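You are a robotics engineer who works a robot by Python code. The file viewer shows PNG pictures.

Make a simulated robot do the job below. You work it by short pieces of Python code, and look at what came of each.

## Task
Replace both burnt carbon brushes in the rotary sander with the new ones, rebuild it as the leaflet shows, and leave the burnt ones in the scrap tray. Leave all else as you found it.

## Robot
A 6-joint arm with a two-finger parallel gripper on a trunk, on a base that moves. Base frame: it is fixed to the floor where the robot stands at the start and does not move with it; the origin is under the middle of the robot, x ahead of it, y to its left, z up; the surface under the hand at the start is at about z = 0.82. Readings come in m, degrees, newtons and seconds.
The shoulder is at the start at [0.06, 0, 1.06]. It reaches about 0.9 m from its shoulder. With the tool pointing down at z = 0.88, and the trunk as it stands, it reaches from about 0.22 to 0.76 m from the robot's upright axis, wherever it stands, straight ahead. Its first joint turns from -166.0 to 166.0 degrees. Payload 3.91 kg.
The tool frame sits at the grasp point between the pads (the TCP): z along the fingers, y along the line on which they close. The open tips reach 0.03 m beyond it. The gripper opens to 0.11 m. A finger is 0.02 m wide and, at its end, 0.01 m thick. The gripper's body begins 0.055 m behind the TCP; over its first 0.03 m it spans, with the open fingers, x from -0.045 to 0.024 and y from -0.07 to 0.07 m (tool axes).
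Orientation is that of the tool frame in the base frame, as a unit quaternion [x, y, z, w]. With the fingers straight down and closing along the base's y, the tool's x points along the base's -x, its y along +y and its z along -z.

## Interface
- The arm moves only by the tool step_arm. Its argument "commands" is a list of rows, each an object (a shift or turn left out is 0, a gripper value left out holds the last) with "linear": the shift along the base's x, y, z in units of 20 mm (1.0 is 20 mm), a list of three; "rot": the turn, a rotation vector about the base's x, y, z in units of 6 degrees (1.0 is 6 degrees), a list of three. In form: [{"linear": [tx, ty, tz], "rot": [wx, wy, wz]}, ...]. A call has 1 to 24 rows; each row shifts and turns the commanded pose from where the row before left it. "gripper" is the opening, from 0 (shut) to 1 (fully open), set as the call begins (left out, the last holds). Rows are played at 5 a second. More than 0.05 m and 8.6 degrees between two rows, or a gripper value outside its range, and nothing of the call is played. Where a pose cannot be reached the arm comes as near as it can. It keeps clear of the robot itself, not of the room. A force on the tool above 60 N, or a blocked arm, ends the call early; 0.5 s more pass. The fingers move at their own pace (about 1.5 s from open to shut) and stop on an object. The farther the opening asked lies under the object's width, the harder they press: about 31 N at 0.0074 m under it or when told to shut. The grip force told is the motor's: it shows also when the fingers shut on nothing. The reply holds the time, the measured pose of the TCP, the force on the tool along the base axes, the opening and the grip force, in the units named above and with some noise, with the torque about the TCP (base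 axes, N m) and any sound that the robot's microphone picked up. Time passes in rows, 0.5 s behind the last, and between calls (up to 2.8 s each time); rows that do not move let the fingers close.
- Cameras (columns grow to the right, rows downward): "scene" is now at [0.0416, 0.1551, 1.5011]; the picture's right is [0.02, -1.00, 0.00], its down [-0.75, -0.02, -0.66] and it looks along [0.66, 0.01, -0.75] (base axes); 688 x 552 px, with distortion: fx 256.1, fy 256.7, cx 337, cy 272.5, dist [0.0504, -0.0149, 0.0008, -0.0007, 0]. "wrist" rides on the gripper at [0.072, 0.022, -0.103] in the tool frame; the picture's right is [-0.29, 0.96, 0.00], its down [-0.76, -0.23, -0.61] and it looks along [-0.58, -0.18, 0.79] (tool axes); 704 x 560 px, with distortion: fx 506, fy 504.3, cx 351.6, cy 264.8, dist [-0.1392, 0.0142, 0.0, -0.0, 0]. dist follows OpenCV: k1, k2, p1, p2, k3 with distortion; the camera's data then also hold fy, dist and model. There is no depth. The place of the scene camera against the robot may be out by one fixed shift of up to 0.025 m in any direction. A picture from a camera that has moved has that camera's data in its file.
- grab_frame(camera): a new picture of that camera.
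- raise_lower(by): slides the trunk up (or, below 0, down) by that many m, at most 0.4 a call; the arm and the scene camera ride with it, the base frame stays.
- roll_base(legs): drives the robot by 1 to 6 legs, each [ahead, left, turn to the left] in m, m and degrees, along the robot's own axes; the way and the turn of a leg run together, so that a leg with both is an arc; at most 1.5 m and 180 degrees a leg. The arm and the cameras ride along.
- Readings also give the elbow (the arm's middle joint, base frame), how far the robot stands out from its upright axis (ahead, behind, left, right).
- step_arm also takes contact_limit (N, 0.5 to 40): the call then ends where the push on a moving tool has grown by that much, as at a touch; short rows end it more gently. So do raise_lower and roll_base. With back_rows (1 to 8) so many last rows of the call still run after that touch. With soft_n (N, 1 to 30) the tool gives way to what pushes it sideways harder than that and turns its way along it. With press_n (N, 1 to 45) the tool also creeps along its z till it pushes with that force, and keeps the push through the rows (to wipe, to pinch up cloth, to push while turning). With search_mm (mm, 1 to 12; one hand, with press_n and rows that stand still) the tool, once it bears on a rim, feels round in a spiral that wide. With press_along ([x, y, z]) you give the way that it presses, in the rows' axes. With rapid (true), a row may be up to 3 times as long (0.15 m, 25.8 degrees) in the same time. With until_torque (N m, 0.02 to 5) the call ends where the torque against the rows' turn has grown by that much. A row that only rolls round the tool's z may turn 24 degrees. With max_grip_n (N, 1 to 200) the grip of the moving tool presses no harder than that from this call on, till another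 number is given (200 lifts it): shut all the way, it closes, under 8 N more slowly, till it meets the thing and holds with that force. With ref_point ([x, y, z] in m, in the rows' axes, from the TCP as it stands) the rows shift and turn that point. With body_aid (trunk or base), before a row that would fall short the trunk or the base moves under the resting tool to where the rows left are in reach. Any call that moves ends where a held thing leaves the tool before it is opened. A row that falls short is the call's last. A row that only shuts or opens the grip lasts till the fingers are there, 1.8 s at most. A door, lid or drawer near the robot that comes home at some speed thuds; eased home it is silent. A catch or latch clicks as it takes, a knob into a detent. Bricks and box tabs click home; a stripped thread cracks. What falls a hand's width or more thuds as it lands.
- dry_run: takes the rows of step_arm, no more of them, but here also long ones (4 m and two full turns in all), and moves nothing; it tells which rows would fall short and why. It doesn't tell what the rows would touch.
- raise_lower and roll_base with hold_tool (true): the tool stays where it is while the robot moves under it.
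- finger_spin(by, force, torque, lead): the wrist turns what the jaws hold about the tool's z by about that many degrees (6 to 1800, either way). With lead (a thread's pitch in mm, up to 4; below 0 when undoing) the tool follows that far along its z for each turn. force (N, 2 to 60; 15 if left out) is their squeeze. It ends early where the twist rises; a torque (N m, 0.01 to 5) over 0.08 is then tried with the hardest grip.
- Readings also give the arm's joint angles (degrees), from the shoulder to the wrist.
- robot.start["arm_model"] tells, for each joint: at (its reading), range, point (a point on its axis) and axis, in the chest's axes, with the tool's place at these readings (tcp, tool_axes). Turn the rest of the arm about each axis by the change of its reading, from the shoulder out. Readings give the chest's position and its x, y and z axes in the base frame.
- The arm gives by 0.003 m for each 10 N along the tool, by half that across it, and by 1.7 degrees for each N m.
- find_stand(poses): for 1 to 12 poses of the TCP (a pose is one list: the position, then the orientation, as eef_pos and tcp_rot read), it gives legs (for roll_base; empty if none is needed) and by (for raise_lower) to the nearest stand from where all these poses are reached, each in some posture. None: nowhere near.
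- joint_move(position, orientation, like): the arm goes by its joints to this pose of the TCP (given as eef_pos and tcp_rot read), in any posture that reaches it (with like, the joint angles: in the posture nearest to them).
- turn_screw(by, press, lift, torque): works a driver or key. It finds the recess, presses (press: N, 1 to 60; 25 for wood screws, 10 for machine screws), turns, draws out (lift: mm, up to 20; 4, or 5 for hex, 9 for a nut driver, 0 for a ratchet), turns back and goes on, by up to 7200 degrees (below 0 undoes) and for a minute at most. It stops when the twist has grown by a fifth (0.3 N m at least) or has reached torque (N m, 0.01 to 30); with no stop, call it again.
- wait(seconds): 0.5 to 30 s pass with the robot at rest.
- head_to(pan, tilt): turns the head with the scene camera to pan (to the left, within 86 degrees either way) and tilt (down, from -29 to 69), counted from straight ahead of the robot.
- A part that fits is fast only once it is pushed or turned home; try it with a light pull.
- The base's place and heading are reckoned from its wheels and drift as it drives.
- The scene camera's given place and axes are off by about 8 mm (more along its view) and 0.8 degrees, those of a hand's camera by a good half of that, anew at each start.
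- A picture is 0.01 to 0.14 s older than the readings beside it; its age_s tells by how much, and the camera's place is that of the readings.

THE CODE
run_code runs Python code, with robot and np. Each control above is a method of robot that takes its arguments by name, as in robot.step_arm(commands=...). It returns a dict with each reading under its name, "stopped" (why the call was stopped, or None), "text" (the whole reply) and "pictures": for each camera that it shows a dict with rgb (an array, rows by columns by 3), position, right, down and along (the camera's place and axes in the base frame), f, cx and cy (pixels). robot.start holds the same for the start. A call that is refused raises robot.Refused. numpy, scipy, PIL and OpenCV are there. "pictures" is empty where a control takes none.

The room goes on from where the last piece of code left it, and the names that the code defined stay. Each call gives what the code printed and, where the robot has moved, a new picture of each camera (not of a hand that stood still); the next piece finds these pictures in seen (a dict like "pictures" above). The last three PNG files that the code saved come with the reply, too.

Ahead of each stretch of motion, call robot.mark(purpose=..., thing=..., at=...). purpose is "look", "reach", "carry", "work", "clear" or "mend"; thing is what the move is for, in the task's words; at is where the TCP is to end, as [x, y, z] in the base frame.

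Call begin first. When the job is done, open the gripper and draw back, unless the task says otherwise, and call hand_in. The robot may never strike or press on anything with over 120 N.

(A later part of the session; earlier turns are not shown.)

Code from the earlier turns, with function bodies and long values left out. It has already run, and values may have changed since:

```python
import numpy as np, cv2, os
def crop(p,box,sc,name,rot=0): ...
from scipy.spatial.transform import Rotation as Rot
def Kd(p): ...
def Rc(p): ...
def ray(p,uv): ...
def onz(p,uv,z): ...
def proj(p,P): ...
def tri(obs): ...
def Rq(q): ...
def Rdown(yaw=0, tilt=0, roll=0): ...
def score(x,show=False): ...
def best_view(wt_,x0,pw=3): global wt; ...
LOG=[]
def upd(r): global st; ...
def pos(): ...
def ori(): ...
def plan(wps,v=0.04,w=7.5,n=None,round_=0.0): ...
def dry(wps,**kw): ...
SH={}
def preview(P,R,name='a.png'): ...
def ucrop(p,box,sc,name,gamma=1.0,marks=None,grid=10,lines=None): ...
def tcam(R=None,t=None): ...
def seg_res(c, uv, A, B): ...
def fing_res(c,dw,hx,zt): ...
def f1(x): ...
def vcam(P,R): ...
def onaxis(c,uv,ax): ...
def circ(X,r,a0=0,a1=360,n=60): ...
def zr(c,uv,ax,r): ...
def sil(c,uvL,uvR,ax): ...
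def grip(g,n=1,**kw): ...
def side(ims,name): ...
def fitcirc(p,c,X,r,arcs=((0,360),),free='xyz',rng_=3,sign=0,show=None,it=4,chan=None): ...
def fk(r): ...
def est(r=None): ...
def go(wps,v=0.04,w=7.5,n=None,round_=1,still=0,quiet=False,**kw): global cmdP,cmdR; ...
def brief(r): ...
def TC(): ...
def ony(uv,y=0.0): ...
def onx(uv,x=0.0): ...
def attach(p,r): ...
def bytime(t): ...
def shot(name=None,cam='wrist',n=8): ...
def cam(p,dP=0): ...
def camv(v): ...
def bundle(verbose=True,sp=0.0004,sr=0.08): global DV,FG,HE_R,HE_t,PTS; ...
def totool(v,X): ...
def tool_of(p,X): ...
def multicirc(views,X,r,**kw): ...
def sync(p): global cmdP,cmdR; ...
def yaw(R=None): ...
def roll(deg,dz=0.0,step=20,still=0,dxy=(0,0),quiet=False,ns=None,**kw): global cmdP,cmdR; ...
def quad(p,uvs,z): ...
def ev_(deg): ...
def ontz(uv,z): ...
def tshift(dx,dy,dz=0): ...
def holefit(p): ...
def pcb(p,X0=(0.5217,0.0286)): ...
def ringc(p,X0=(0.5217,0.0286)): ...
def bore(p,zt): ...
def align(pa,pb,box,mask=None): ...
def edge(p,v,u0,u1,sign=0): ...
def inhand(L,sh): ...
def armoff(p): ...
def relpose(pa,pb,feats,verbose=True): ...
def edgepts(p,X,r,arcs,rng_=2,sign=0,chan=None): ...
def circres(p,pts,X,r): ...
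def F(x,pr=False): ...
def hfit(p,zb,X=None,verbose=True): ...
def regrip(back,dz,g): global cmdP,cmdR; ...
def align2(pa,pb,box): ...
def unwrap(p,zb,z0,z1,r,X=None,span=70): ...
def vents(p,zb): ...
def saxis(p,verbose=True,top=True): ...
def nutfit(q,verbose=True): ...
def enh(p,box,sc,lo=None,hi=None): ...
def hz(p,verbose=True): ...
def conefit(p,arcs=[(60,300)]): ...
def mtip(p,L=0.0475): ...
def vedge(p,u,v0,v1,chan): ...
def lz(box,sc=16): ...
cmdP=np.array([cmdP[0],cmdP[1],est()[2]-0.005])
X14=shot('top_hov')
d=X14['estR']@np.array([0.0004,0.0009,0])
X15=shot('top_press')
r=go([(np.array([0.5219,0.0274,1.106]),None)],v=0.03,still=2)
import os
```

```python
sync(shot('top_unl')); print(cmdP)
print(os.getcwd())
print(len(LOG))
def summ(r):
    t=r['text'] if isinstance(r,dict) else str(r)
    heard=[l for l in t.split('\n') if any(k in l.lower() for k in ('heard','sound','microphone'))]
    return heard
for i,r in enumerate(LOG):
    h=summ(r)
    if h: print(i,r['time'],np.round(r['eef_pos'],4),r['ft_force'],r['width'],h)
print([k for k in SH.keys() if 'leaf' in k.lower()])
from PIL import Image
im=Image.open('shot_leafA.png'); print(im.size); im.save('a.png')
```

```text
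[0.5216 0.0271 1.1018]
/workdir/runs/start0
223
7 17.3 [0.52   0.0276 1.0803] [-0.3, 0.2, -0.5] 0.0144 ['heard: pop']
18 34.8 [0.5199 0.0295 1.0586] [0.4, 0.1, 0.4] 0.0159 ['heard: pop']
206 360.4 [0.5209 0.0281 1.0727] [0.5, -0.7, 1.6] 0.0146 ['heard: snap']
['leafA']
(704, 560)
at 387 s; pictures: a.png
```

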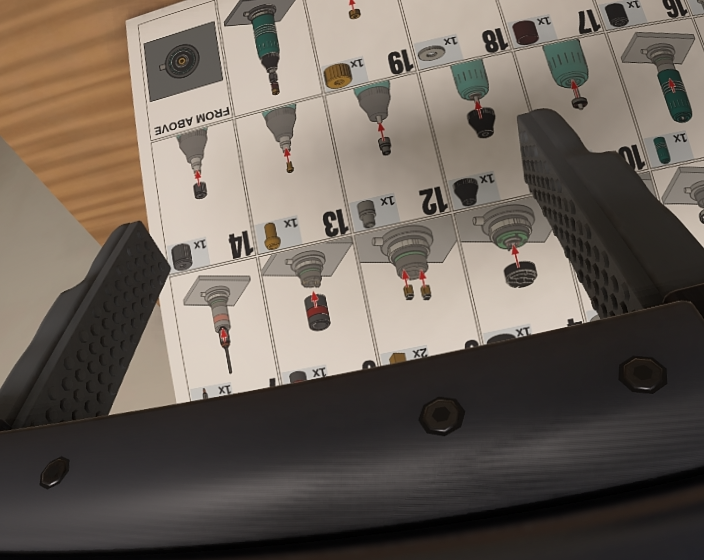

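```python
def line(i):
    r=LOG[i]
    q=Rot.from_quat(r['tcp_rot']).as_matrix()
    yw=np.degrees(np.arctan2(-q[0,1],q[1,1]))
    print(i,r['time'],np.round(est(r),4),'yaw%.0f'%yw,'F',r['ft_force'],'mF',r.get('mean force'),'T',r['ft_torque'],'w',r['width'],'g',r['grasp_force'],summ(r),(r['stopped'] or '')[:60])
for i in range(0,40): line(i)
print('...')
for i in range(160,len(LOG)): line(i)
p=SH['leafA']
im=Image.fromarray(p['rgb']).rotate(180).crop((150,280,600,560)).resize((1800,1120),Image.LANCZOS); im.save('a.png')
```

```text
10 F [2.7, -2.6, 2.8] mF None T [-0.02, 0.02, -0.07] w 0.0398 g 31.2 [] 
38 64.0 [0.5225 0.0285 1.0038] yaw14 F [0.5, 1.1, -4.7] mF [1.7, 1.5, -4.27] T [0.01, -0.03, -0.08] w 0.0398 g 31.2 [] 
39 66.5 [0.5224 0.0287 1.0035] yaw40 F [0.3, 1.4, -4.9] mF [0.95, 1.79, -4.58] T [0.04, -0.04, 0.0] w 0.0398 g 30.5 [] 
...
160 295.5 [0.5226 0.028  0.965 ] yaw-56 F [-2.2, -0.8, -0.5] mF None T [0.02, -0.18, -0.17] w 0.0456 g 30.3 [] stopped in row 17: the torque grew by the amount asked; the 
161 296.9 [0.5225 0.0281 0.9657] yaw-57 F [-2.3, -1.8, 9.5] mF [-2.57, -2.21, 11.02] T [0.05, -0.1, 0.28] w 0.0456 g 29.6 [] 
162 298.0 [0.5226 0.0281 0.9656] yaw-59 F [-3.2, -2.2, 14.4] mF [-3.32, -2.62, 15.16] T [-0.03, 0.02, 0.31] w 0.0455 g 29.6 [] 
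163 299.1 [0.5225 0.0282 0.9653] yaw-61 F [1.3, -2.8, 6.1] mF [-0.26, -2.57, 5.5] T [-0.17, 0.45, 0.37] w 0.0454 g 30.9 [] 
164 300.4 [0.5227 0.0274 0.9652] yaw-66 F [0.2, -3.2, 4.6] mF [-0.49, -2.74, 5.71] T [0.07, -0.13, 0.55] w 0.0454 g 29.2 [] 
165 301.3 [0.5225 0.0277 0.9634] yaw-66 F [0.9, -2.2, -2.4] mF [1.1, -1.73, -0.93] T [0.15, -0.38, 0.13] w 0.0454 g 28.9 [] 
166 302.0 [0.5224 0.0278 0.9634] yaw-66 F [-0.8, -1.5, -7.8] mF [-1.69, -1.91, -6.54] T [-0.13, -0.14, -0.09] w 0.0454 g 29.1 [] 
167 303.5 [0.5226 0.0281 0.9641] yaw-66 F [0.4, -0.2, -0.6] mF [-0.11, -0.45, -0.62] T [0.02, -0.02, -0.01] w 0.0596 g 0.0 [] 
168 305.4 [0.5246 0.0296 1.0475] yaw-45 F [0.6, 0.9, 0.3] mF None T [0.04, -0.01, 0.06] w 0.0596 g 0.0 [] 
169 308.1 [0.6751 0.0976 0.9023] yaw0 F [0.3, 0.0, -0.6] mF [0.04, -0.28, -0.3] T [0.01, 0.05, 0.01] w 0.0284 g 0.1 [] 
170 309.4 [0.6734 0.0974 0.8704] yaw0 F [0.1, 0.6, 0.3] mF None T [-0.01, 0.03, -0.02] w 0.0284 g 0.0 [] 
171 310.2 [0.6737 0.0973 0.8707] yaw-0 F [0.3, -0.2, 0.8] mF [-0.04, -0.09, 0.05] T [0.02, 0.0, 0.0] w 0.0163 g 31.3 [] 
172 312.5 [0.5203 0.0286 1.0821] yaw-0 F [-0.8, 0.9, -0.1] mF [-0.45, -0.16, -0.48] T [-0.01, 0.0, 0.02] w 0.0162 g 31.1 [] 
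173 314.1 [0.5217 0.0281 1.0611] yaw-0 F [-0.3, 0.0, 0.4] mF [0.16, -0.2, -0.68] T [-0.03, 0.01, 0.02] w 0.0162 g 30.8 [] 
174 316.6 [0.522  0.0278 1.049 ] yaw-0 F [0.4, 0.7, 1.0] mF None T [0.01, 0.02, -0.01] w 0.0162 g 30.9 [] stopped in row 10: the force on the tool changed by as much 
175 318.0 [0.5217 0.0276 1.0486] yaw-0 F [-2.0, 0.7, 14.9] mF [-2.02, 0.96, 15.2] T [0.01, 0.04, -0.02] w 0.0162 g 30.8 [] 
176 319.9 [0.5207 0.0273 1.0521] yaw-0 F [-0.1, 0.2, -0.7] mF [0.09, 0.24, -0.26] T [0.0, 0.03, 0.02] w 0.0162 g 31.0 [] 
177 320.9 [0.521  0.0286 1.0604] yaw-0 F [0.6, -0.3, 0.3] mF None T [0.0, -0.04, 0.01] w 0.0162 g 31.0 [] 
178 323.2 [0.5205 0.0287 1.046 ] yaw-0 F [-1.1, -0.6, 18.7] mF [-0.82, -0.08, 18.47] T [-0.03, 0.01, -0.02] w 0.0162 g 31.0 [] 
179 324.7 [0.5205 0.0287 1.0486] yaw-0 F [-0.3, 1.0, -0.8] mF [-0.19, -0.01, -0.42] T [0.02, 0.01, -0.02] w 0.0162 g 31.1 [] 
180 325.4 [0.5209 0.0293 1.0577] yaw-0 F [-0.6, -0.3, 0.2] mF None T [0.0, 0.01, 0.01] w 0.0162 g 31.2 [] 
181 326.5 [0.5198 0.0283 1.0461] yaw-0 F [0.7, 0.4, 7.5] mF None T [-0.01, -0.02, 0.02] w 0.0162 g 30.7 [] 
182 328.3 [0.5205 0.0283 1.046 ] yaw-0 F [0.6, 0.5, 0.4] mF [-0.36, -0.33, 0.19] T [-0.01, -0.03, -0.01] w 0.0234 g 0.0 [] 
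183 329.9 [0.5207 0.028  1.0728] yaw-0 F [-0.5, -0.4, 1.0] mF None T [0.0, -0.02, 0.0] w 0.0234 g 0.1 [] 
184 330.7 [0.5205 0.0278 1.0723] yaw-0 F [-0.3, 0.5, 0.0] mF [-0.14, -0.15, 0.0] T [-0.04, 0.0, 0.0] w 0.0001 g 24.2 [] 
185 332.3 [0.5215 0.0282 1.0639] yaw-0 F [-0.3, -0.4, 31.6] mF [-1.15, -0.2, 26.72] T [-0.04, 0.04, -0.03] w 0.0001 g 23.9 [] 
186 333.2 [0.5215 0.0283 1.0656] yaw-0 F [-0.6, -0.1, -0.9] mF None T [-0.02, 0.03, -0.03] w 0.0001 g 24.1 [] 
187 333.9 [0.5212 0.028  1.0658] yaw-0 F [0.3, -0.3, 0.4] mF [0.07, -0.18, 0.03] T [0.03, 0.01, 0.02] w 0.0228 g 0.0 [] 
188 334.8 [0.5217 0.0284 1.0472] yaw-0 F [0.0, -0.2, -0.4] mF None T [0.02, -0.01, 0.02] w 0.0228 g 0.0 [] 
189 335.3 [0.5221 0.0287 1.0465] yaw-0 F [0.0, 0.0, 0.1] mF [-0.07, -0.17, 0.31] T [-0.03, 0.0, 0.01] w 0.0161 g 31.3 [] 
190 336.6 [0.5222 0.0285 1.0508] yaw-0 F [-0.2, -0.9, -0.3] mF [-0.28, -0.07, -0.18] T [-0.02, -0.02, -0.03] w 0.0161 g 31.1 [] 
191 337.9 [0.5219 0.0289 1.053 ] yaw-0 F [-0.6, -0.6, -1.2] mF [-0.08, 0.19, -0.55] T [0.0, -0.01, -0.02] w 0.0161 g 30.9 [] 
192 339.0 [0.5226 0.0281 1.0774] yaw-0 F [0.2, -0.9, -1.2] mF None T [-0.03, -0.02, 0.02] w 0.0161 g 31.2 [] 
193 340.5 [0.5217 0.0288 1.0574] yaw-0 F [0.1, 0.4, -0.7] mF None T [-0.01, 0.03, 0.02] w 0.0161 g 31.7 [] 
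194 342.8 [0.522  0.028  1.0483] yaw-0 F [0.3, 0.1, 0.5] mF None T [0.02, -0.01, 0.0] w 0.0161 g 30.8 [] stopped in row 9: the force on the tool changed by as much a
195 344.5 [0.5216 0.0277 1.0464] yaw-0 F [-0.7, 0.0, 13.4] mF [-0.14, -0.33, 15.08] T [-0.01, -0.02, 0.01] w 0.0161 g 30.8 [] 
196 346.2 [0.521  0.0284 1.0498] yaw-0 F [0.0, -0.5, 0.3] mF [-0.03, 0.04, -0.55] T [0.02, 0.03, -0.01] w 0.0161 g 30.8 [] 
197 346.9 [0.5209 0.028  1.0462] yaw-0 F [-0.5, -0.2, 5.5] mF None T [0.0, -0.03, 0.03] w 0.0161 g 31.3 [] 
198 348.1 [0.5215 0.0289 1.046 ] yaw-0 F [-0.5, -0.2, 0.4] mF [0.18, -0.23, 0.44] T [-0.01, -0.03, 0.03] w 0.0288 g 0.1 [] 
199 349.0 [0.5211 0.029  1.0743] yaw-0 F [0.1, -0.1, -0.1] mF None T [0.0, 0.04, -0.04] w 0.0288 g 0.2 [] 
200 351.0 [0.6792 0.0402 0.9245] yaw-0 F [-0.1, -0.5, 0.1] mF [-0.02, -0.06, -0.87] T [0.0, 0.02, 0.03] w 0.0288 g 0.0 [] 
201 352.2 [0.6795 0.0402 0.8785] yaw-0 F [-0.1, 0.0, 0.2] mF None T [0.0, -0.02, -0.01] w 0.0288 g 0.1 [] 
202 353.0 [0.6791 0.0398 0.8785] yaw-0 F [-0.6, 0.2, -0.3] mF [-0.22, -0.06, -0.14] T [0.01, 0.03, 0.05] w 0.0146 g 31.3 [] 
203 353.8 [0.6803 0.0396 0.8996] yaw-0 F [-0.4, -0.1, -0.5] mF None T [0.0, -0.02, -0.03] w 0.0146 g 30.7 [] 
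204 356.2 [0.5213 0.0281 1.1031] yaw-0 F [0.1, 0.6, -0.5] mF [-0.61, -0.5, -0.03] T [0.02, -0.02, -0.01] w 0.0146 g 31.1 [] 
205 357.5 [0.5208 0.0288 1.0878] yaw-0 F [-1.6, 0.1, 0.2] mF [-0.14, -0.18, -0.14] T [-0.01, -0.05, -0.02] w 0.0146 g 31.3 [] 
206 360.4 [0.5212 0.0282 1.0723] yaw-0 F [0.5, -0.7, 1.6] mF None T [0.03, 0.0, 0.02] w 0.0146 g 30.8 ['heard: snap'] stopped in row 12: the force on the tool changed by as much 
207 361.8 [0.5197 0.029  1.0709] yaw-0 F [-0.1, 0.1, 11.0] mF [0.3, 0.01, 9.98] T [0.02, -0.01, 0.0] w 0.0146 g 30.8 [] 
208 363.7 [0.5205 0.0285 1.0742] yaw-0 F [-0.1, -0.8, -0.5] mF [0.03, 0.13, -0.44] T [0.0, 0.0, -0.01] w 0.0146 g 30.7 [] 
209 364.3 [0.5211 0.0282 1.0706] yaw-0 F [0.3, 0.6, 2.2] mF None T [0.02, -0.02, -0.02] w 0.0146 g 30.6 [] 
210 364.9 [0.521  0.0277 1.0698] yaw-0 F [0.4, 0.0, 0.2] mF [-0.38, 0.14, 0.94] T [0.04, -0.03, -0.01] w 0.0257 g 0.0 [] 
211 366.1 [0.5225 0.0286 1.0465] yaw0 F [0.1, -0.7, 0.7] mF None T [0.05, 0.06, 0.01] w 0.0257 g 0.0 [] 
212 366.7 [0.523  0.0276 1.047 ] yaw0 F [-0.2, 0.1, 0.1] mF [-0.1, -0.06, 0.11] T [-0.02, -0.02, 0.02] w 0.016 g 30.7 [] 
213 370.1 [0.5231 0.0277 1.0473] yaw-162 F [-0.1, 0.6, 5.9] mF None T [0.01, 0.0, -0.01] w 0.016 g 31.0 [] 
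214 374.1 [0.5229 0.0278 1.0472] yaw162 F [-1.3, -0.7, 1.2] mF None T [0.01, -0.01, 0.01] w 0.016 g 30.4 [] 
215 378.9 [0.5234 0.028  1.0461] yaw-162 F [0.1, -0.1, 14.7] mF None T [0.02, -0.03, 0.03] w 0.0154 g 31.4 [] 
216 380.8 [0.522  0.0275 1.0486] yaw-162 F [0.1, 0.4, 0.6] mF [0.22, -0.11, 0.16] T [0.0, -0.01, 0.03] w 0.0154 g 30.9 [] 
217 381.5 [0.5217 0.0264 1.0463] yaw-162 F [-0.3, -0.3, 1.7] mF None T [-0.01, 0.0, 0.0] w 0.0154 g 31.6 [] 
218 382.0 [0.5223 0.0272 1.0444] yaw-162 F [0.3, -0.3, -0.6] mF [-0.29, 0.26, 1.32] T [0.0, 0.02, 0.03] w 0.0257 g 0.1 [] 
219 383.2 [0.5208 0.0269 1.1043] yaw-135 F [-0.3, 0.1, -0.2] mF None T [0.0, -0.02, 0.01] w 0.0257 g 0.1 [] 
220 383.9 [0.5212 0.0273 1.1042] yaw-135 F [-0.6, 0.3, 1.1] mF [0.08, 0.19, -0.02] T [0.02, 0.02, -0.02] w 0.0001 g 21.1 [] 
221 386.1 [0.5219 0.0274 1.0974] yaw-135 F [-1.2, -0.7, 45.7] mF [-1.37, 0.03, 39.65] T [-0.01, 0.04, -0.01] w 0.0001 g 22.0 [] 
222 386.7 [0.5219 0.0269 1.1015] yaw-135 F [-0.2, 0.2, 0.6] mF [0.25, 0.4, 0.17] T [0.02, 0.01, -0.05] w 0.0001 g 20.9 []
at 387 s; pictures: a.png
```

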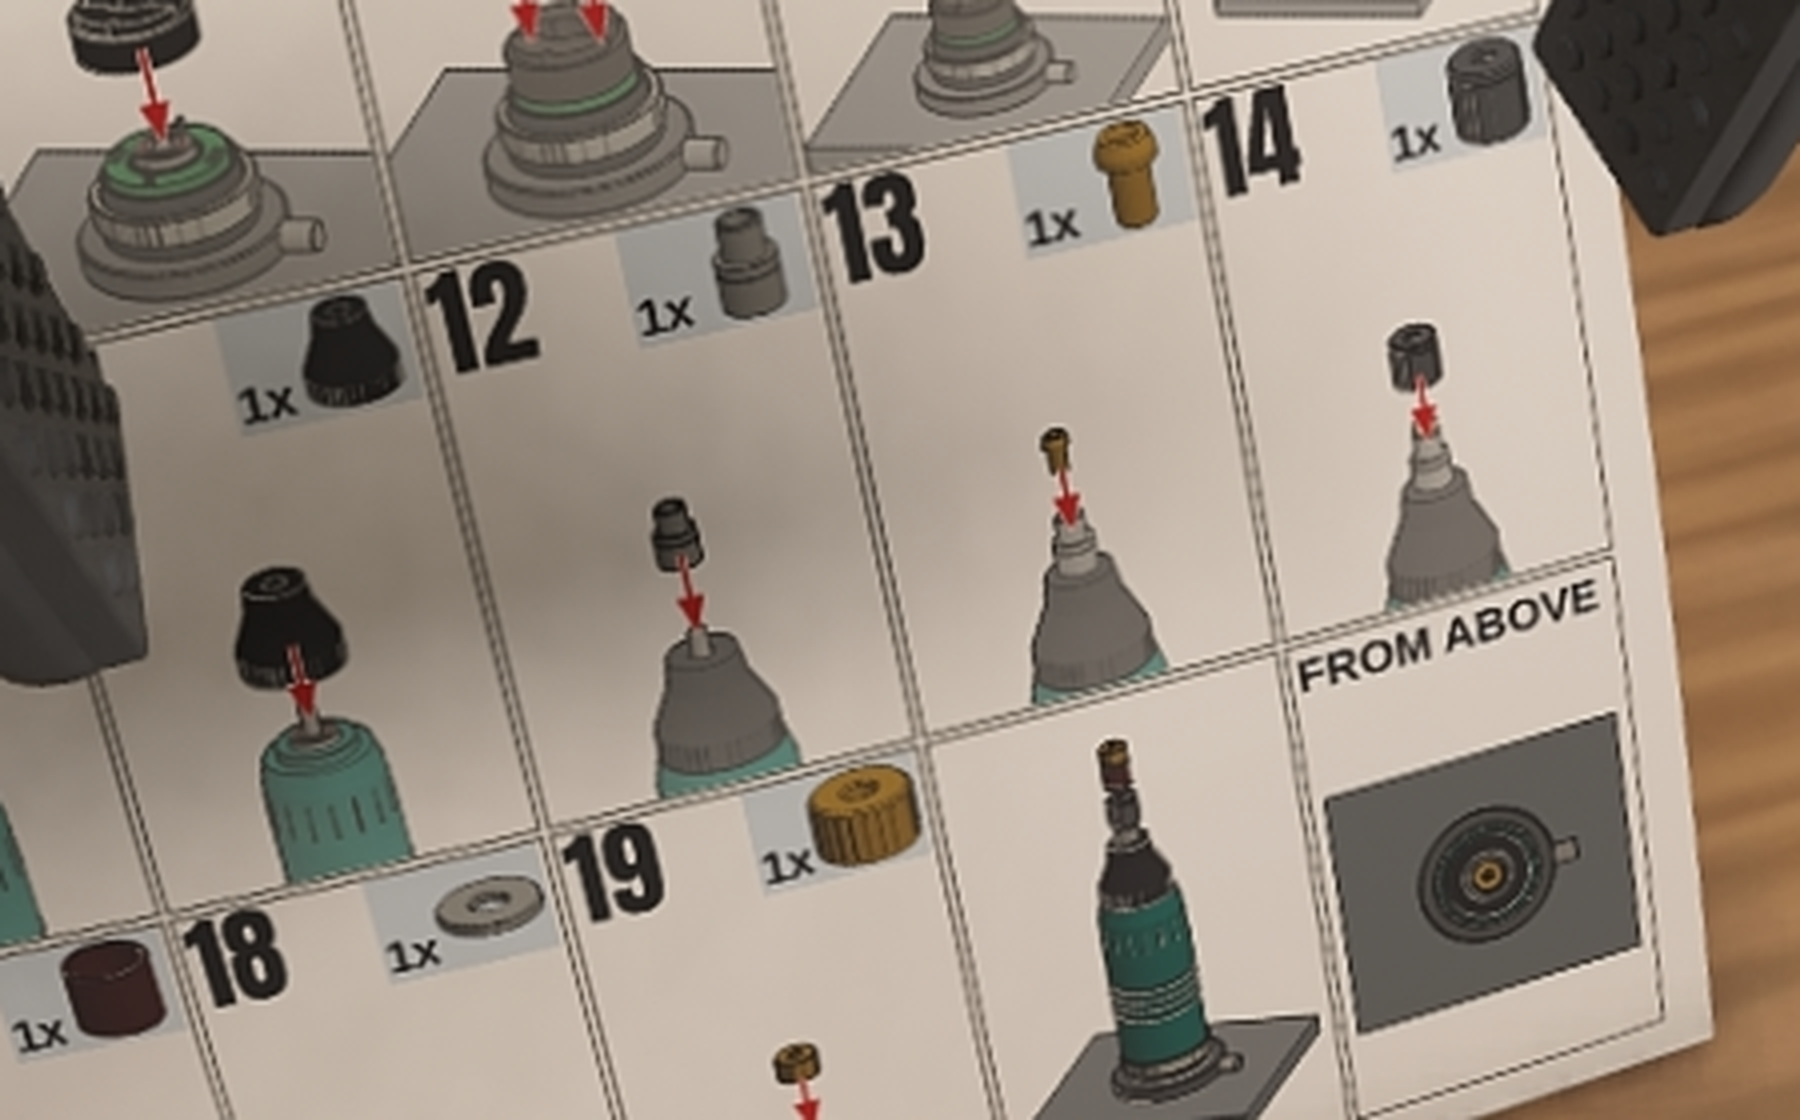

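```python
def line(i):
    r=LOG[i]
    q=Rot.from_quat(r['tcp_rot']).as_matrix()
    yw=np.degrees(np.arctan2(-q[0,1],q[1,1]))
    print(i,r['time'],np.round(est(r),4),'y%.0f'%yw,'Fz',r['ft_force'][2],'mF',r.get('mean force'),'Tz',r['ft_torque'][2],'w',r['width'],summ(r) or '',(r['stopped'] or '')[8:40])
for i in range(0,80): line(i)
```

```text
0 1.2 [ 0.3749 -0.2132  1.2824] y-0 Fz -0.9 mF None Tz 0.04 w 0.1101  
1 4.5 [ 0.3807 -0.5292  1.0965] y-6 Fz 0.2 mF None Tz -0.01 w 0.1101  
2 8.4 [ 0.4547 -0.0204  1.1059] y20 Fz 0.1 mF None Tz -0.01 w 0.1101  
3 10.5 [0.5171 0.0265 1.1143] y-0 Fz 0.1 mF [0.08, 0.28, 0.17] Tz 0.02 w 0.0273  
4 12.0 [0.5204 0.0279 1.0717] y-0 Fz 0.4 mF [0.32, 0.14, -0.23] Tz 0.01 w 0.0273  
5 13.4 [0.5199 0.027  1.0717] y-0 Fz 0.5 mF [0.05, 0.19, -0.16] Tz 0.04 w 0.0144  
6 16.0 [0.5199 0.0268 1.0766] y-0 Fz 0.7 mF [-0.24, -0.01, -0.14] Tz -0.02 w 0.0144  
7 17.3 [0.5197 0.0267 1.0807] y-0 Fz -0.5 mF None Tz 0.0 w 0.0144 ['heard: pop'] in row 3: the force on the tool 
8 19.5 [0.5202 0.0268 1.1069] y-0 Fz -0.2 mF None Tz 0.02 w 0.0144  
9 22.3 [0.6789 0.0407 0.9089] y-0 Fz -0.4 mF None Tz 0.0 w 0.0144  
10 23.2 [0.6786 0.0395 0.8966] y-0 Fz 0.4 mF None Tz 0.03 w 0.0144  
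11 26.1 [0.6786 0.0402 0.8816] y-0 Fz -0.8 mF None Tz -0.01 w 0.0144  in row 12: the force on the tool
12 26.8 [0.6783 0.0399 0.8817] y-0 Fz 0.5 mF [-0.09, 0.38, 0.15] Tz -0.02 w 0.0285  
13 28.2 [0.679  0.0397 0.9257] y-0 Fz -1.2 mF None Tz -0.01 w 0.0285  
14 30.5 [0.5193 0.0269 1.0738] y-0 Fz -0.6 mF None Tz 0.02 w 0.0285  
15 31.6 [0.5201 0.0293 1.0471] y-0 Fz 0.6 mF None Tz -0.01 w 0.0285  
16 32.6 [0.5199 0.0291 1.047 ] y-0 Fz 1.1 mF [0.0, 0.01, 0.26] Tz 0.01 w 0.0159  
17 34.0 [0.5196 0.029  1.0524] y-0 Fz -10.8 mF None Tz -0.03 w 0.0159  
18 34.8 [0.5194 0.029  1.0585] y-0 Fz 0.4 mF None Tz -0.02 w 0.0159 ['heard: pop'] 
19 36.2 [0.5195 0.0294 1.0803] y-0 Fz -0.2 mF None Tz 0.0 w 0.0159  
20 39.1 [0.6746 0.0975 0.8791] y-0 Fz -0.1 mF None Tz -0.04 w 0.0159  
21 41.4 [0.6741 0.097  0.8699] y-0 Fz 0.3 mF None Tz 0.0 w 0.0159  in row 9: the force on the tool 
22 42.1 [0.6738 0.097  0.8699] y-0 Fz -0.2 mF [-0.21, 0.14, 0.03] Tz 0.01 w 0.0292  
23 43.3 [0.6736 0.097  0.9026] y-0 Fz -0.4 mF None Tz -0.02 w 0.0292  
24 45.9 [0.5188 0.0281 1.0304] y-0 Fz 0.4 mF None Tz -0.01 w 0.0701  
25 47.1 [0.5198 0.0274 0.9798] y-0 Fz -0.4 mF None Tz -0.02 w 0.0701  
26 48.1 [0.5205 0.0272 0.9661] y-0 Fz 0.1 mF None Tz -0.03 w 0.0701  
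27 49.3 [0.5208 0.028  0.9654] y-0 Fz -1.1 mF [0.55, 1.52, 0.14] Tz -0.12 w 0.0459  
28 50.7 [0.5215 0.0272 0.9653] y0 Fz -14.9 mF None Tz 0.05 w 0.0459  
29 52.0 [0.5212 0.0267 0.9675] y-0 Fz -23.0 mF None Tz 0.01 w 0.0459  
30 53.8 [0.5218 0.0284 0.9655] y-0 Fz -5.2 mF [-1.51, 1.97, -5.72] Tz 0.12 w 0.0459  
31 54.7 [0.5216 0.0284 0.9651] y1 Fz -0.5 mF None Tz 0.33 w 0.0459  in row 3: the torque grew by the
32 55.4 [0.521  0.0274 0.9656] y0 Fz -0.6 mF [-0.1, 0.49, -0.38] Tz 0.01 w 0.0573  
33 56.6 [0.5204 0.0265 1.0034] y-1 Fz -0.2 mF None Tz 0.01 w 0.0573  
34 57.6 [0.5214 0.0278 1.0033] y0 Fz -0.1 mF [0.42, -1.7, 0.06] Tz -0.03 w 0.0398  
35 59.9 [0.5226 0.029  1.0038] y0 Fz -0.2 mF None Tz -0.01 w 0.0398  in row 8: the force on the tool 
36 60.7 [0.5226 0.0289 1.0038] y0 Fz 5.1 mF [-0.36, -1.83, 4.78] Tz 0.0 w 0.0398  
37 63.1 [0.5225 0.0289 1.0039] y10 Fz 2.8 mF None Tz -0.07 w 0.0398  
38 64.0 [0.5225 0.0285 1.0038] y14 Fz -4.7 mF [1.7, 1.5, -4.27] Tz -0.08 w 0.0398  
39 66.5 [0.5224 0.0287 1.0035] y40 Fz -4.9 mF [0.95, 1.79, -4.58] Tz 0.0 w 0.0398  
40 69.8 [0.5237 0.0279 1.0039] y100 Fz -5.1 mF [1.18, -1.65, -4.38] Tz 0.04 w 0.0398  
41 72.0 [0.5228 0.0271 1.004 ] y100 Fz -21.7 mF [0.41, -0.07, -22.1] Tz 0.01 w 0.0398  
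42 73.6 [0.5225 0.0277 1.0037] y100 Fz -4.2 mF [-0.53, -1.95, -5.95] Tz 0.06 w 0.0399  
43 76.7 [0.5229 0.0281 1.0041] y170 Fz -3.9 mF [2.87, 1.08, -4.41] Tz 0.0 w 0.0399  
44 77.4 [0.5213 0.0277 1.0036] y170 Fz -0.2 mF None Tz -0.01 w 0.0597  
45 79.8 [0.5218 0.0276 1.0031] y0 Fz 0.0 mF None Tz -0.03 w 0.0597  
46 82.5 [0.5216 0.028  0.9672] y-160 Fz -0.1 mF None Tz 0.03 w 0.0597  
47 83.6 [0.5211 0.0281 0.9666] y-160 Fz 0.0 mF [-1.01, 0.32, 0.21] Tz -0.04 w 0.046  
48 86.9 [0.5229 0.0281 0.9669] y0 Fz -7.0 mF [3.54, 1.62, -6.4] Tz -0.04 w 0.046  
49 90.2 [0.5212 0.0289 0.9685] y168 Fz -3.0 mF [-0.99, 3.86, -3.12] Tz -0.03 w 0.046  
50 91.3 [0.5213 0.0287 0.9684] y168 Fz -8.1 mF [-1.45, 1.96, -8.79] Tz 0.04 w 0.046  
51 92.6 [0.5222 0.0281 0.9678] y168 Fz 0.6 mF None Tz 0.0 w 0.0597  
52 96.3 [0.5221 0.0289 0.9678] y-160 Fz 0.7 mF None Tz 0.0 w 0.0597  
53 97.4 [0.5218 0.0282 0.968 ] y-160 Fz 1.7 mF [0.2, -1.37, 1.09] Tz 0.0 w 0.0456  
54 100.7 [0.5224 0.0282 0.9695] y0 Fz -4.6 mF [0.88, -1.87, -4.07] Tz 0.03 w 0.0455  
55 103.0 [0.5215 0.0291 0.9716] y100 Fz -0.6 mF [0.0, 0.3, -0.81] Tz 0.02 w 0.0454  
56 105.9 [0.5219 0.0287 1.032 ] y100 Fz -1.3 mF None Tz 0.02 w 0.0454  
57 111.0 [0.5217 0.0294 1.1467] y100 Fz -0.7 mF None Tz 0.01 w 0.0456  
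58 115.1 [0.7451 0.0252 0.9517] y0 Fz -0.8 mF None Tz -0.01 w 0.0456  
59 117.8 [0.7451 0.0261 0.9344] y0 Fz 0.6 mF None Tz -0.02 w 0.0456  in row 10: the force on the tool
60 118.5 [0.745  0.0252 0.9348] y0 Fz -0.1 mF [-0.01, -0.19, 0.16] Tz 0.02 w 0.0613  
61 119.9 [0.7416 0.0247 1.0216] y0 Fz 0.1 mF None Tz 0.02 w 0.0613  
62 122.4 [ 0.7591 -0.1437  0.8885] y-0 Fz 0.1 mF None Tz 0.0 w 0.0216  
63 123.6 [ 0.7591 -0.1442  0.8623] y0 Fz -0.2 mF None Tz 0.01 w 0.0216  
64 124.6 [ 0.7592 -0.1442  0.8628] y0 Fz 0.2 mF [0.01, -0.07, 0.18] Tz -0.01 w 0.007  
65 126.2 [ 0.6839 -0.0977  0.8689] y0 Fz 0.0 mF None Tz -0.04 w 0.007  
66 128.3 [ 0.6838 -0.0969  0.8631] y0 Fz -0.2 mF None Tz 0.03 w 0.007  in row 8: the force on the tool 
67 129.0 [ 0.6841 -0.098   0.8638] y0 Fz 0.1 mF [-0.16, -0.03, -0.13] Tz 0.01 w 0.0223  
68 129.9 [ 0.6851 -0.098   0.8881] y0 Fz 1.5 mF None Tz 0.04 w 0.0223  
69 133.4 [0.5069 0.0315 1.0498] y-11 Fz -0.3 mF None Tz -0.01 w 0.0223  
70 134.7 [0.5221 0.0282 0.9964] y-11 Fz -0.3 mF None Tz -0.01 w 0.0223  
71 135.7 [0.521  0.0291 0.9966] y-11 Fz -0.2 mF [-0.12, -0.28, -0.05] Tz -0.05 w 0.0055  
72 137.9 [0.521  0.0299 1.0322] y-11 Fz -2.3 mF None Tz 0.01 w 0.0055  
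73 141.2 [0.5218 0.0295 1.1037] y-11 Fz -2.1 mF None Tz -0.03 w 0.0055  
74 145.5 [ 0.7955 -0.1451  0.9929] y-11 Fz -1.6 mF [0.23, 0.01, -1.66] Tz 0.0 w 0.0055  
75 149.2 [ 0.795  -0.1454  0.9589] y-11 Fz 0.1 mF None Tz -0.04 w 0.0055  in row 16: the force on the tool
76 150.4 [ 0.7951 -0.1454  0.9593] y-11 Fz 0.0 mF [-0.17, 0.02, -0.04] Tz 0.02 w 0.0332  
77 151.8 [ 0.7797 -0.1418  1.0188] y-11 Fz 0.0 mF None Tz -0.03 w 0.0332  
78 155.2 [0.5222 0.0275 0.9721] y-0 Fz 0.1 mF None Tz 0.01 w 0.0555  
79 156.3 [0.52   0.0296 0.9388] y-0 Fz 0.5 mF None Tz -0.01 w 0.0555
at 387 s; pictures: none, as the robot has not moved
```

```python
for i in range(118,162): line(i)
```

```text
118 217.8 [0.5286 0.0358 0.9254] y50 Fz -0.2 mF None Tz 0.01 w 0.006  
119 220.6 [0.5292 0.0359 0.9174] y50 Fz 0.8 mF None Tz -0.02 w 0.006  in row 10: the force on the tool
120 221.0 [0.5289 0.0358 0.9176] y50 Fz -0.1 mF None Tz -0.01 w 0.006  
121 221.8 [0.5291 0.0358 0.9173] y50 Fz 0.2 mF [0.31, 0.06, 0.18] Tz -0.04 w 0.0182  
122 222.7 [0.5294 0.0353 0.934 ] y50 Fz 0.7 mF None Tz -0.01 w 0.0182  
123 223.9 [0.5288 0.0365 0.9166] y50 Fz -1.0 mF None Tz 0.01 w 0.0182  
124 224.7 [0.5294 0.0363 0.9168] y50 Fz 0.4 mF [-0.31, -0.04, -0.3] Tz 0.02 w 0.0073  
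125 225.7 [0.5298 0.0372 0.9175] y50 Fz 0.0 mF None Tz 0.01 w 0.0073  
126 226.5 [0.5292 0.038  0.9167] y50 Fz 0.7 mF [-0.22, 0.29, 0.03] Tz -0.01 w 0.019  
127 227.4 [0.53   0.0374 0.9347] y50 Fz 0.7 mF None Tz -0.01 w 0.019  
128 229.6 [ 0.6478 -0.0319  0.9251] y-0 Fz 0.2 mF None Tz -0.01 w 0.055  
129 230.7 [ 0.6481 -0.0321  0.8878] y-0 Fz 1.0 mF None Tz -0.01 w 0.055  
130 231.9 [ 0.648  -0.0325  0.8877] y-0 Fz 1.9 mF [-0.07, 0.43, 1.23] Tz 0.01 w 0.0377  
131 234.2 [0.5212 0.0297 0.9553] y-0 Fz -1.4 mF [0.47, 0.3, -1.79] Tz -0.01 w 0.0377  
132 235.5 [0.5221 0.0287 0.9454] y-0 Fz -1.2 mF None Tz 0.02 w 0.0377  
133 237.4 [0.5224 0.0293 0.94  ] y-0 Fz -0.6 mF None Tz 0.01 w 0.0377  in row 7: the force on the tool 
134 238.1 [0.5227 0.0294 0.9398] y-0 Fz 0.3 mF [-0.15, 0.07, 0.0] Tz 0.01 w 0.055  
135 239.5 [0.5226 0.0288 0.973 ] y-0 Fz -0.9 mF None Tz 0.03 w 0.055  
136 242.1 [ 0.7797 -0.144   1.0188] y-11 Fz -1.0 mF None Tz 0.0 w 0.0265  
137 243.7 [ 0.7946 -0.1457  0.9592] y-11 Fz 0.1 mF None Tz 0.03 w 0.0265  
138 244.5 [ 0.7943 -0.1456  0.9587] y-11 Fz -0.9 mF [0.12, 0.35, -0.04] Tz 0.01 w 0.0052  
139 246.3 [ 0.7946 -0.1456  0.9927] y-11 Fz -1.4 mF None Tz -0.03 w 0.0052  
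140 249.4 [0.5192 0.0275 1.1003] y-11 Fz -1.6 mF [-0.45, 0.09, -1.52] Tz -0.01 w 0.0052  
141 250.2 [0.5221 0.03   1.0655] y-11 Fz -1.6 mF None Tz 0.03 w 0.0052  
142 251.9 [0.5215 0.0301 1.0364] y-11 Fz -1.5 mF [0.08, 0.0, -1.5] Tz 0.02 w 0.0052  
143 253.1 [0.5202 0.0289 1.0306] y-11 Fz -1.0 mF [-0.19, -0.04, -2.15] Tz -0.02 w 0.0052  
144 256.4 [0.5203 0.0289 0.9973] y-11 Fz -1.5 mF None Tz -0.02 w 0.0052  in row 14: the force on the tool
145 257.4 [0.5204 0.0285 0.9974] y-11 Fz 7.1 mF [-0.98, -0.13, 7.91] Tz 0.0 w 0.0052  
146 258.1 [0.5199 0.0286 0.9967] y-11 Fz 0.2 mF None Tz 0.0 w 0.0244  
147 258.9 [0.5157 0.029  1.0445] y-11 Fz -1.1 mF None Tz 0.01 w 0.0244  
148 262.0 [0.7444 0.025  0.9336] y0 Fz -0.9 mF [0.2, 0.02, 0.02] Tz 0.0 w 0.061  
149 262.5 [0.7449 0.0249 0.9338] y0 Fz -0.5 mF None Tz 0.02 w 0.061  
150 263.8 [0.7448 0.0243 0.9344] y0 Fz -0.2 mF [0.16, -0.14, 0.22] Tz 0.01 w 0.0457  
151 268.2 [0.5216 0.0291 1.1471] y100 Fz -0.9 mF [0.04, -0.09, -1.27] Tz 0.0 w 0.0457  
152 269.7 [0.5227 0.0279 1.0668] y100 Fz -1.0 mF [0.32, -0.08, -1.16] Tz 0.0 w 0.0457  
153 274.7 [0.5226 0.0283 0.9688] y100 Fz -1.4 mF None Tz 0.03 w 0.0457  in row 22: the force on the tool
154 278.0 [0.5219 0.0278 0.9667] y-163 Fz 3.0 mF None Tz 0.06 w 0.0457  
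155 281.9 [0.5225 0.0281 0.9682] y165 Fz 0.0 mF None Tz -0.01 w 0.0594  
156 282.9 [0.5221 0.0276 0.9675] y165 Fz 0.4 mF [0.55, 0.65, -0.1] Tz -0.03 w 0.0459  
157 287.2 [0.5224 0.0271 0.9656] y-163 Fz 5.1 mF None Tz 0.04 w 0.0459  
158 290.6 [0.522  0.0279 0.9672] y77 Fz 0.4 mF None Tz -0.02 w 0.06  
159 291.7 [0.5228 0.0279 0.9659] y77 Fz 0.2 mF [0.62, -0.96, -0.16] Tz -0.01 w 0.046  
160 295.5 [0.5226 0.028  0.965 ] y-56 Fz -0.5 mF None Tz -0.17 w 0.0456  in row 17: the torque grew by th
161 296.9 [0.5225 0.0281 0.9657] y-57 Fz 9.5 mF [-2.57, -2.21, 11.02] Tz 0.28 w 0.0456
at 387 s; pictures: none, as the robot has not moved
```

```python
print(list(SH.keys())[:30])
for k in ['g1','g1c','g1p','g1p2','cn_g','cn_p','cn_p2']:
    if k in SH: print(k,SH[k]['measP'].round(4),SH[k].get('estP',np.zeros(3)).round(4),SH[k]['width'])
def crop(k,box,s,g=0.6):
    a=SH[k]['f32'] if 'f32' in SH[k] else SH[k]['rgb'].astype(np.float32)
    a=(255*(np.clip(a,0,255)/255)**g).astype(np.uint8)
    im=Image.fromarray(a).crop(box); return im.resize((im.width*s,im.height*s),Image.BICUBIC)
ims=[crop(k,(250,0,420,300),3) for k in ['g1c','g1p','g1p2']]
W=sum(i.width for i in ims); o=Image.new('RGB',(W,ims[0].height)); x=0
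for i in ims: o.paste(i,(x,0)); x+=i.width
o.save('a.png')
ims=[crop(k,(250,0,420,300),3) for k in ['cn_g','cn_p','cn_p2']]
o=Image.new('RGB',(W,ims[0].height)); x=0
for i in ims: o.paste(i,(x,0)); x+=i.width
o.save('b.png')
print(LOG[6]['text']); print(LOG[7]['text']); print(LOG[17]['text']); print(LOG[18]['text'])
```

```text
['leafA', 'in1', 'pre1', 'g1', 'g1c', 'g1p', 'g1p2', 'm_up', 'm_hov', 'm_hov2', 'm_in', 'm_left', 'cn_pre', 'cn_g', 'cn_p', 'cn_p2', 'cn_up', 'sp_hov', 'sp_dn', 'sp_left', 'h_pre', 'h_at', 'h_g', 'h_p', 'h_p2', 'h_dn', 'h_tw', 'nc_at', 'nc_g', 'nc_p']
g1 [0.5203 0.0288 1.0724] [0.5205 0.0277 1.0717] 0.0273
g1c [0.52   0.0283 1.072 ] [0.5201 0.0269 1.0717] 0.0144
g1p [0.5187 0.0277 1.0759] [0.5201 0.027  1.0766] 0.0144
g1p2 [0.52   0.0276 1.0803] [0.5196 0.027  1.0807] 0.0144
cn_g [0.5209 0.0297 1.048 ] [0.5197 0.0289 1.0473] 0.0159
cn_p [0.5204 0.029  1.0526] [0.5198 0.0292 1.0523] 0.0159
cn_p2 [0.5199 0.0295 1.0586] [0.5198 0.0292 1.0585] 0.0159
time: 16.0
eef_pos: [0.5187, 0.0277, 1.0759]
tcp_rot: [0.001, 1.0, -0.003, 0.0]
ft_force: [0.6, 0.5, 0.7]
mean force: [-0.24, -0.01, -0.14]
ft_torque: [0.0, 0.01, -0.02]
width: 0.0144
grasp_force: 31.3
joint angles: [-3.7, 21.9, 0.0, 85.1, -0.2, 72.8, 4.0]
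elbow: [0.2088, 0.0066, 1.4117]
joints allow a turn about the tool's z of: [160.0, -170.0]
trunk travel left (down, up): [-0.5, 0.09]
robot x, y, heading: [0.0385, -0.0006, -0.1]
stands out: [0.526, 0.296, 0.296, 0.296]
chest position: [0.0405, -0.0004, 1.0601]
chest axes: [[1.0, 0.0005, -0.0007], [-0.0005, 1.0, -0.0005], [0.0007, 0.0005, 1.0]]
head pan, tilt: [1.2, 48.9]
time: 17.3
eef_pos: [0.52, 0.0276, 1.0803]
tcp_rot: [0.001, 1.0, -0.003, 0.0]
ft_force: [-0.3, 0.2, -0.5]
ft_torque: [0.03, 0.01, 0.0]
width: 0.0144
grasp_force: 30.7
joint angles: [-3.7, 21.6, 0.0, 84.8, -0.2, 73.5, 3.9]
elbow: [0.2047, 0.0046, 1.4073]
joints allow a turn about the tool's z of: [160.0, -170.0]
trunk travel left (down, up): [-0.5, 0.09]
robot x, y, heading: [0.0385, -0.0006, -0.1]
stands out: [0.525, 0.296, 0.296, 0.296]
chest position: [0.0404, -0.0004, 1.0602]
chest axes: [[1.0, 0.0005, -0.0006], [-0.0005, 1.0, -0.0005], [0.0006, 0.0005, 1.0]]
head pan, tilt: [1.2, 48.9]
heard: pop
stopped in row 3: the force on the tool changed by as much as was asked; the commanded pose now lies on the row's line, as far along as the tool got
time: 34.0
eef_pos: [0.5204, 0.029, 1.0526]
tcp_rot: [0.001, 1.0, -0.003, -0.002]
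ft_force: [-1.7, -0.7, -10.8]
ft_torque: [-0.09, 0.04, -0.03]
width: 0.0159
grasp_force: 30.9
joint angles: [-4.0, 23.5, 0.0, 87.2, -0.2, 69.5, 4.2]
elbow: [0.2174, 0.0104, 1.4055]
joints allow a turn about the tool's z of: [160.0, -170.0]
trunk travel left (down, up): [-0.5, 0.09]
robot x, y, heading: [0.0385, -0.0006, -0.1]
stands out: [0.526, 0.296, 0.296, 0.296]
chest position: [0.0399, 0.0002, 1.0586]
chest axes: [[1.0, 0.0004, -0.001], [-0.0004, 1.0, -0.0005], [0.001, 0.0005, 1.0]]
head pan, tilt: [1.2, 48.9]
time: 34.8
eef_pos: [0.5199, 0.0295, 1.0586]
tcp_rot: [0.001, 1.0, -0.002, 0.0]
ft_force: [0.4, 0.1, 0.4]
ft_torque: [-0.02, 0.01, -0.02]
width: 0.0159
grasp_force: 30.6
joint angles: [-3.9, 23.0, 0.0, 86.8, -0.1, 70.1, 4.1]
elbow: [0.218, 0.008, 1.4067]
joints allow a turn about the tool's z of: [160.0, -170.0]
trunk travel left (down, up): [-0.5, 0.09]
robot x, y, heading: [0.0385, -0.0006, -0.1]
stands out: [0.526, 0.296, 0.296, 0.296]
chest position: [0.0395, 0.0003, 1.0589]
chest axes: [[1.0, 0.0005, -0.0006], [-0.0005, 1.0, -0.0005], [0.0006, 0.0005, 1.0]]
head pan, tilt: [1.2, 48.9]
heard: pop
at 387 s; pictures: a.png, b.png
```

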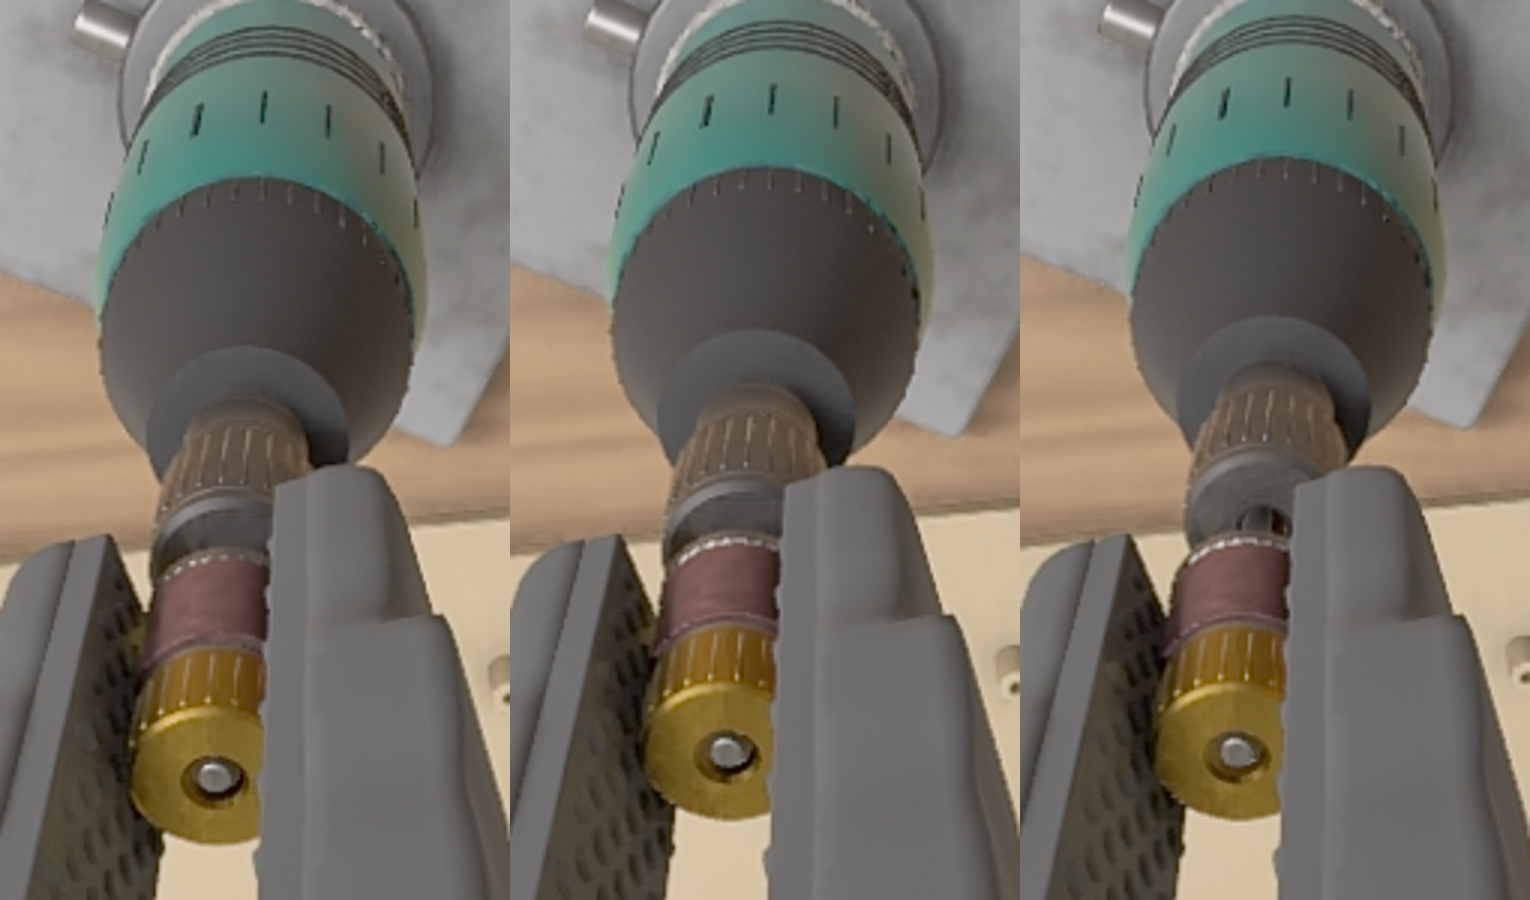

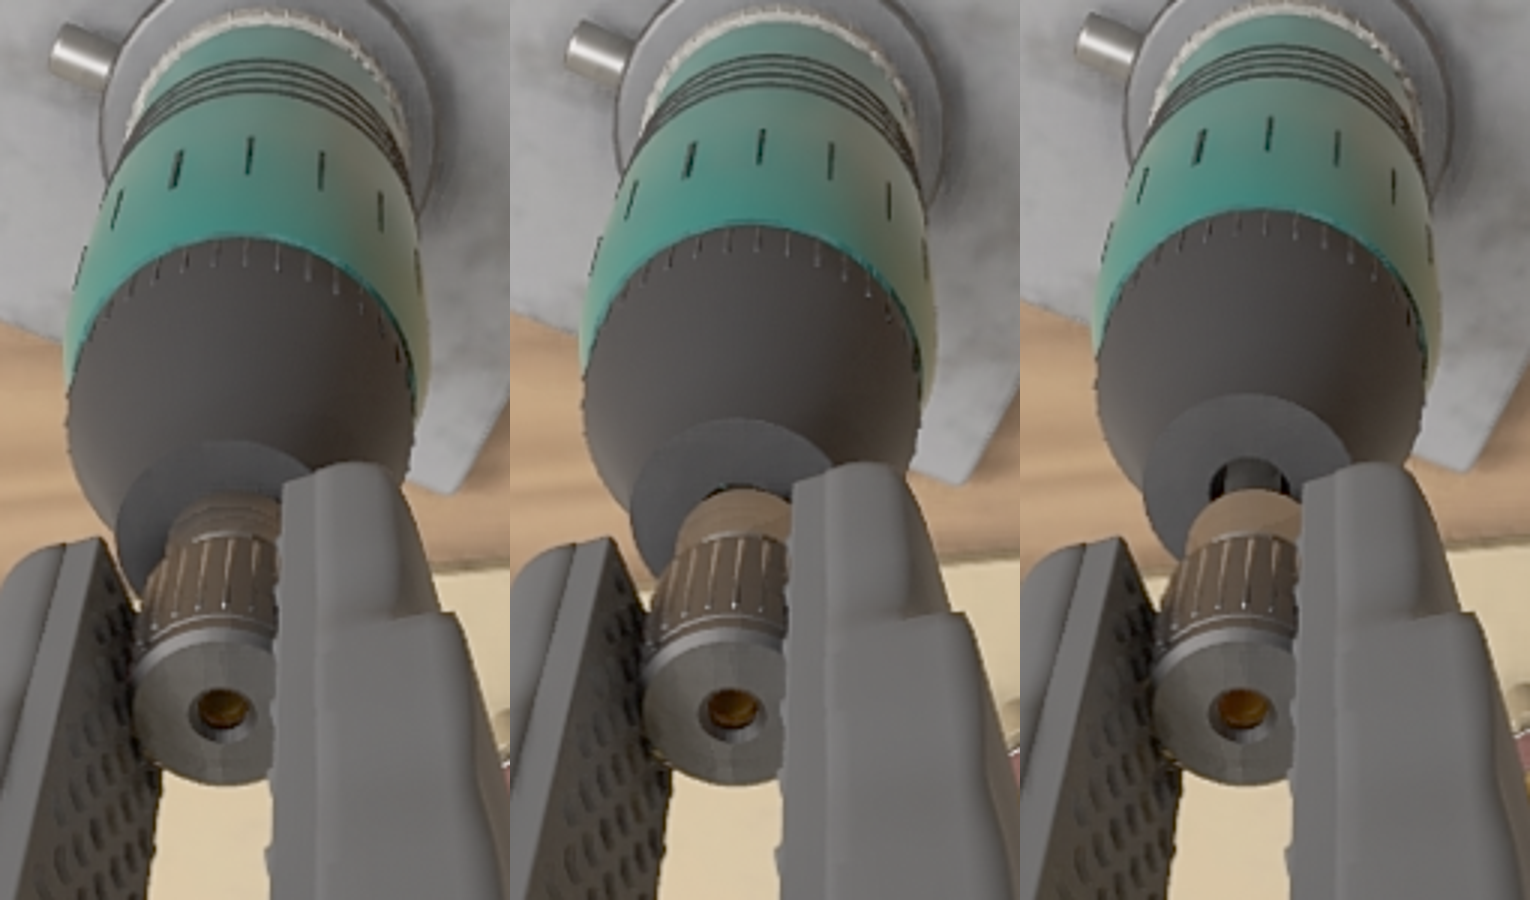

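```python
import linecache
fn=go.__code__.co_filename; print(fn, grip.__code__.co_filename, line.__code__.co_filename)
import re
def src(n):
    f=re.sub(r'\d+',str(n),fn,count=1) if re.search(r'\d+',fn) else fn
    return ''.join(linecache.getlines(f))
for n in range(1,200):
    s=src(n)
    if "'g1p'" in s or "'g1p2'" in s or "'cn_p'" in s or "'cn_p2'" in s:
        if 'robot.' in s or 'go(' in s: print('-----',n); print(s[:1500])
```

```text
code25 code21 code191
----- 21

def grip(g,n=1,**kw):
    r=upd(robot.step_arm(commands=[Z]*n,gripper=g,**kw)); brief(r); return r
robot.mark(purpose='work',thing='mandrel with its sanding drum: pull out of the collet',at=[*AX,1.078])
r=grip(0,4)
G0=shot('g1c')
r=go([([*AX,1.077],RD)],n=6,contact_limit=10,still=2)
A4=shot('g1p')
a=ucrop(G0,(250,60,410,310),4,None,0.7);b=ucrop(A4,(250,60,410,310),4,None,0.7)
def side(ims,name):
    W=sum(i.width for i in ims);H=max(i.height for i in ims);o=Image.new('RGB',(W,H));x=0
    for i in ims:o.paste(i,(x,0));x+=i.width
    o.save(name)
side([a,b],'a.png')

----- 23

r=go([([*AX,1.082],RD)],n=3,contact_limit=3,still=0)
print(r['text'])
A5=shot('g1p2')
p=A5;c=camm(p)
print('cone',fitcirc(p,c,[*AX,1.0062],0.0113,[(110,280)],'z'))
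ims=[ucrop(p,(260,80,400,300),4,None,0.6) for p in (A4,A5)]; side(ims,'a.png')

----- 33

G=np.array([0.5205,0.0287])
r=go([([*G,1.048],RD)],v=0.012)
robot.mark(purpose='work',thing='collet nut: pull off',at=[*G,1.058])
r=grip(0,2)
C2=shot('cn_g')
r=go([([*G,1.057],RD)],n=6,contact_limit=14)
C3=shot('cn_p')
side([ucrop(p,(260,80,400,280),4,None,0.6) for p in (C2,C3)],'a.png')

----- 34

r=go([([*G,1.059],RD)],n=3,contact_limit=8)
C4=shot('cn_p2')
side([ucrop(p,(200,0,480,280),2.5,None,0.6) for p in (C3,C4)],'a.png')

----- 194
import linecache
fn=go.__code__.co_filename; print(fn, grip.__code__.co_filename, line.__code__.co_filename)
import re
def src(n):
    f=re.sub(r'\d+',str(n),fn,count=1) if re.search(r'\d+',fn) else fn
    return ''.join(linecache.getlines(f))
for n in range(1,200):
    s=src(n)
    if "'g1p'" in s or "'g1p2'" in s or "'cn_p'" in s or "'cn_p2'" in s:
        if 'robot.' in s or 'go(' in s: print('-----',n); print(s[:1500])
at 387 s; pictures: none, as the robot has not moved
```

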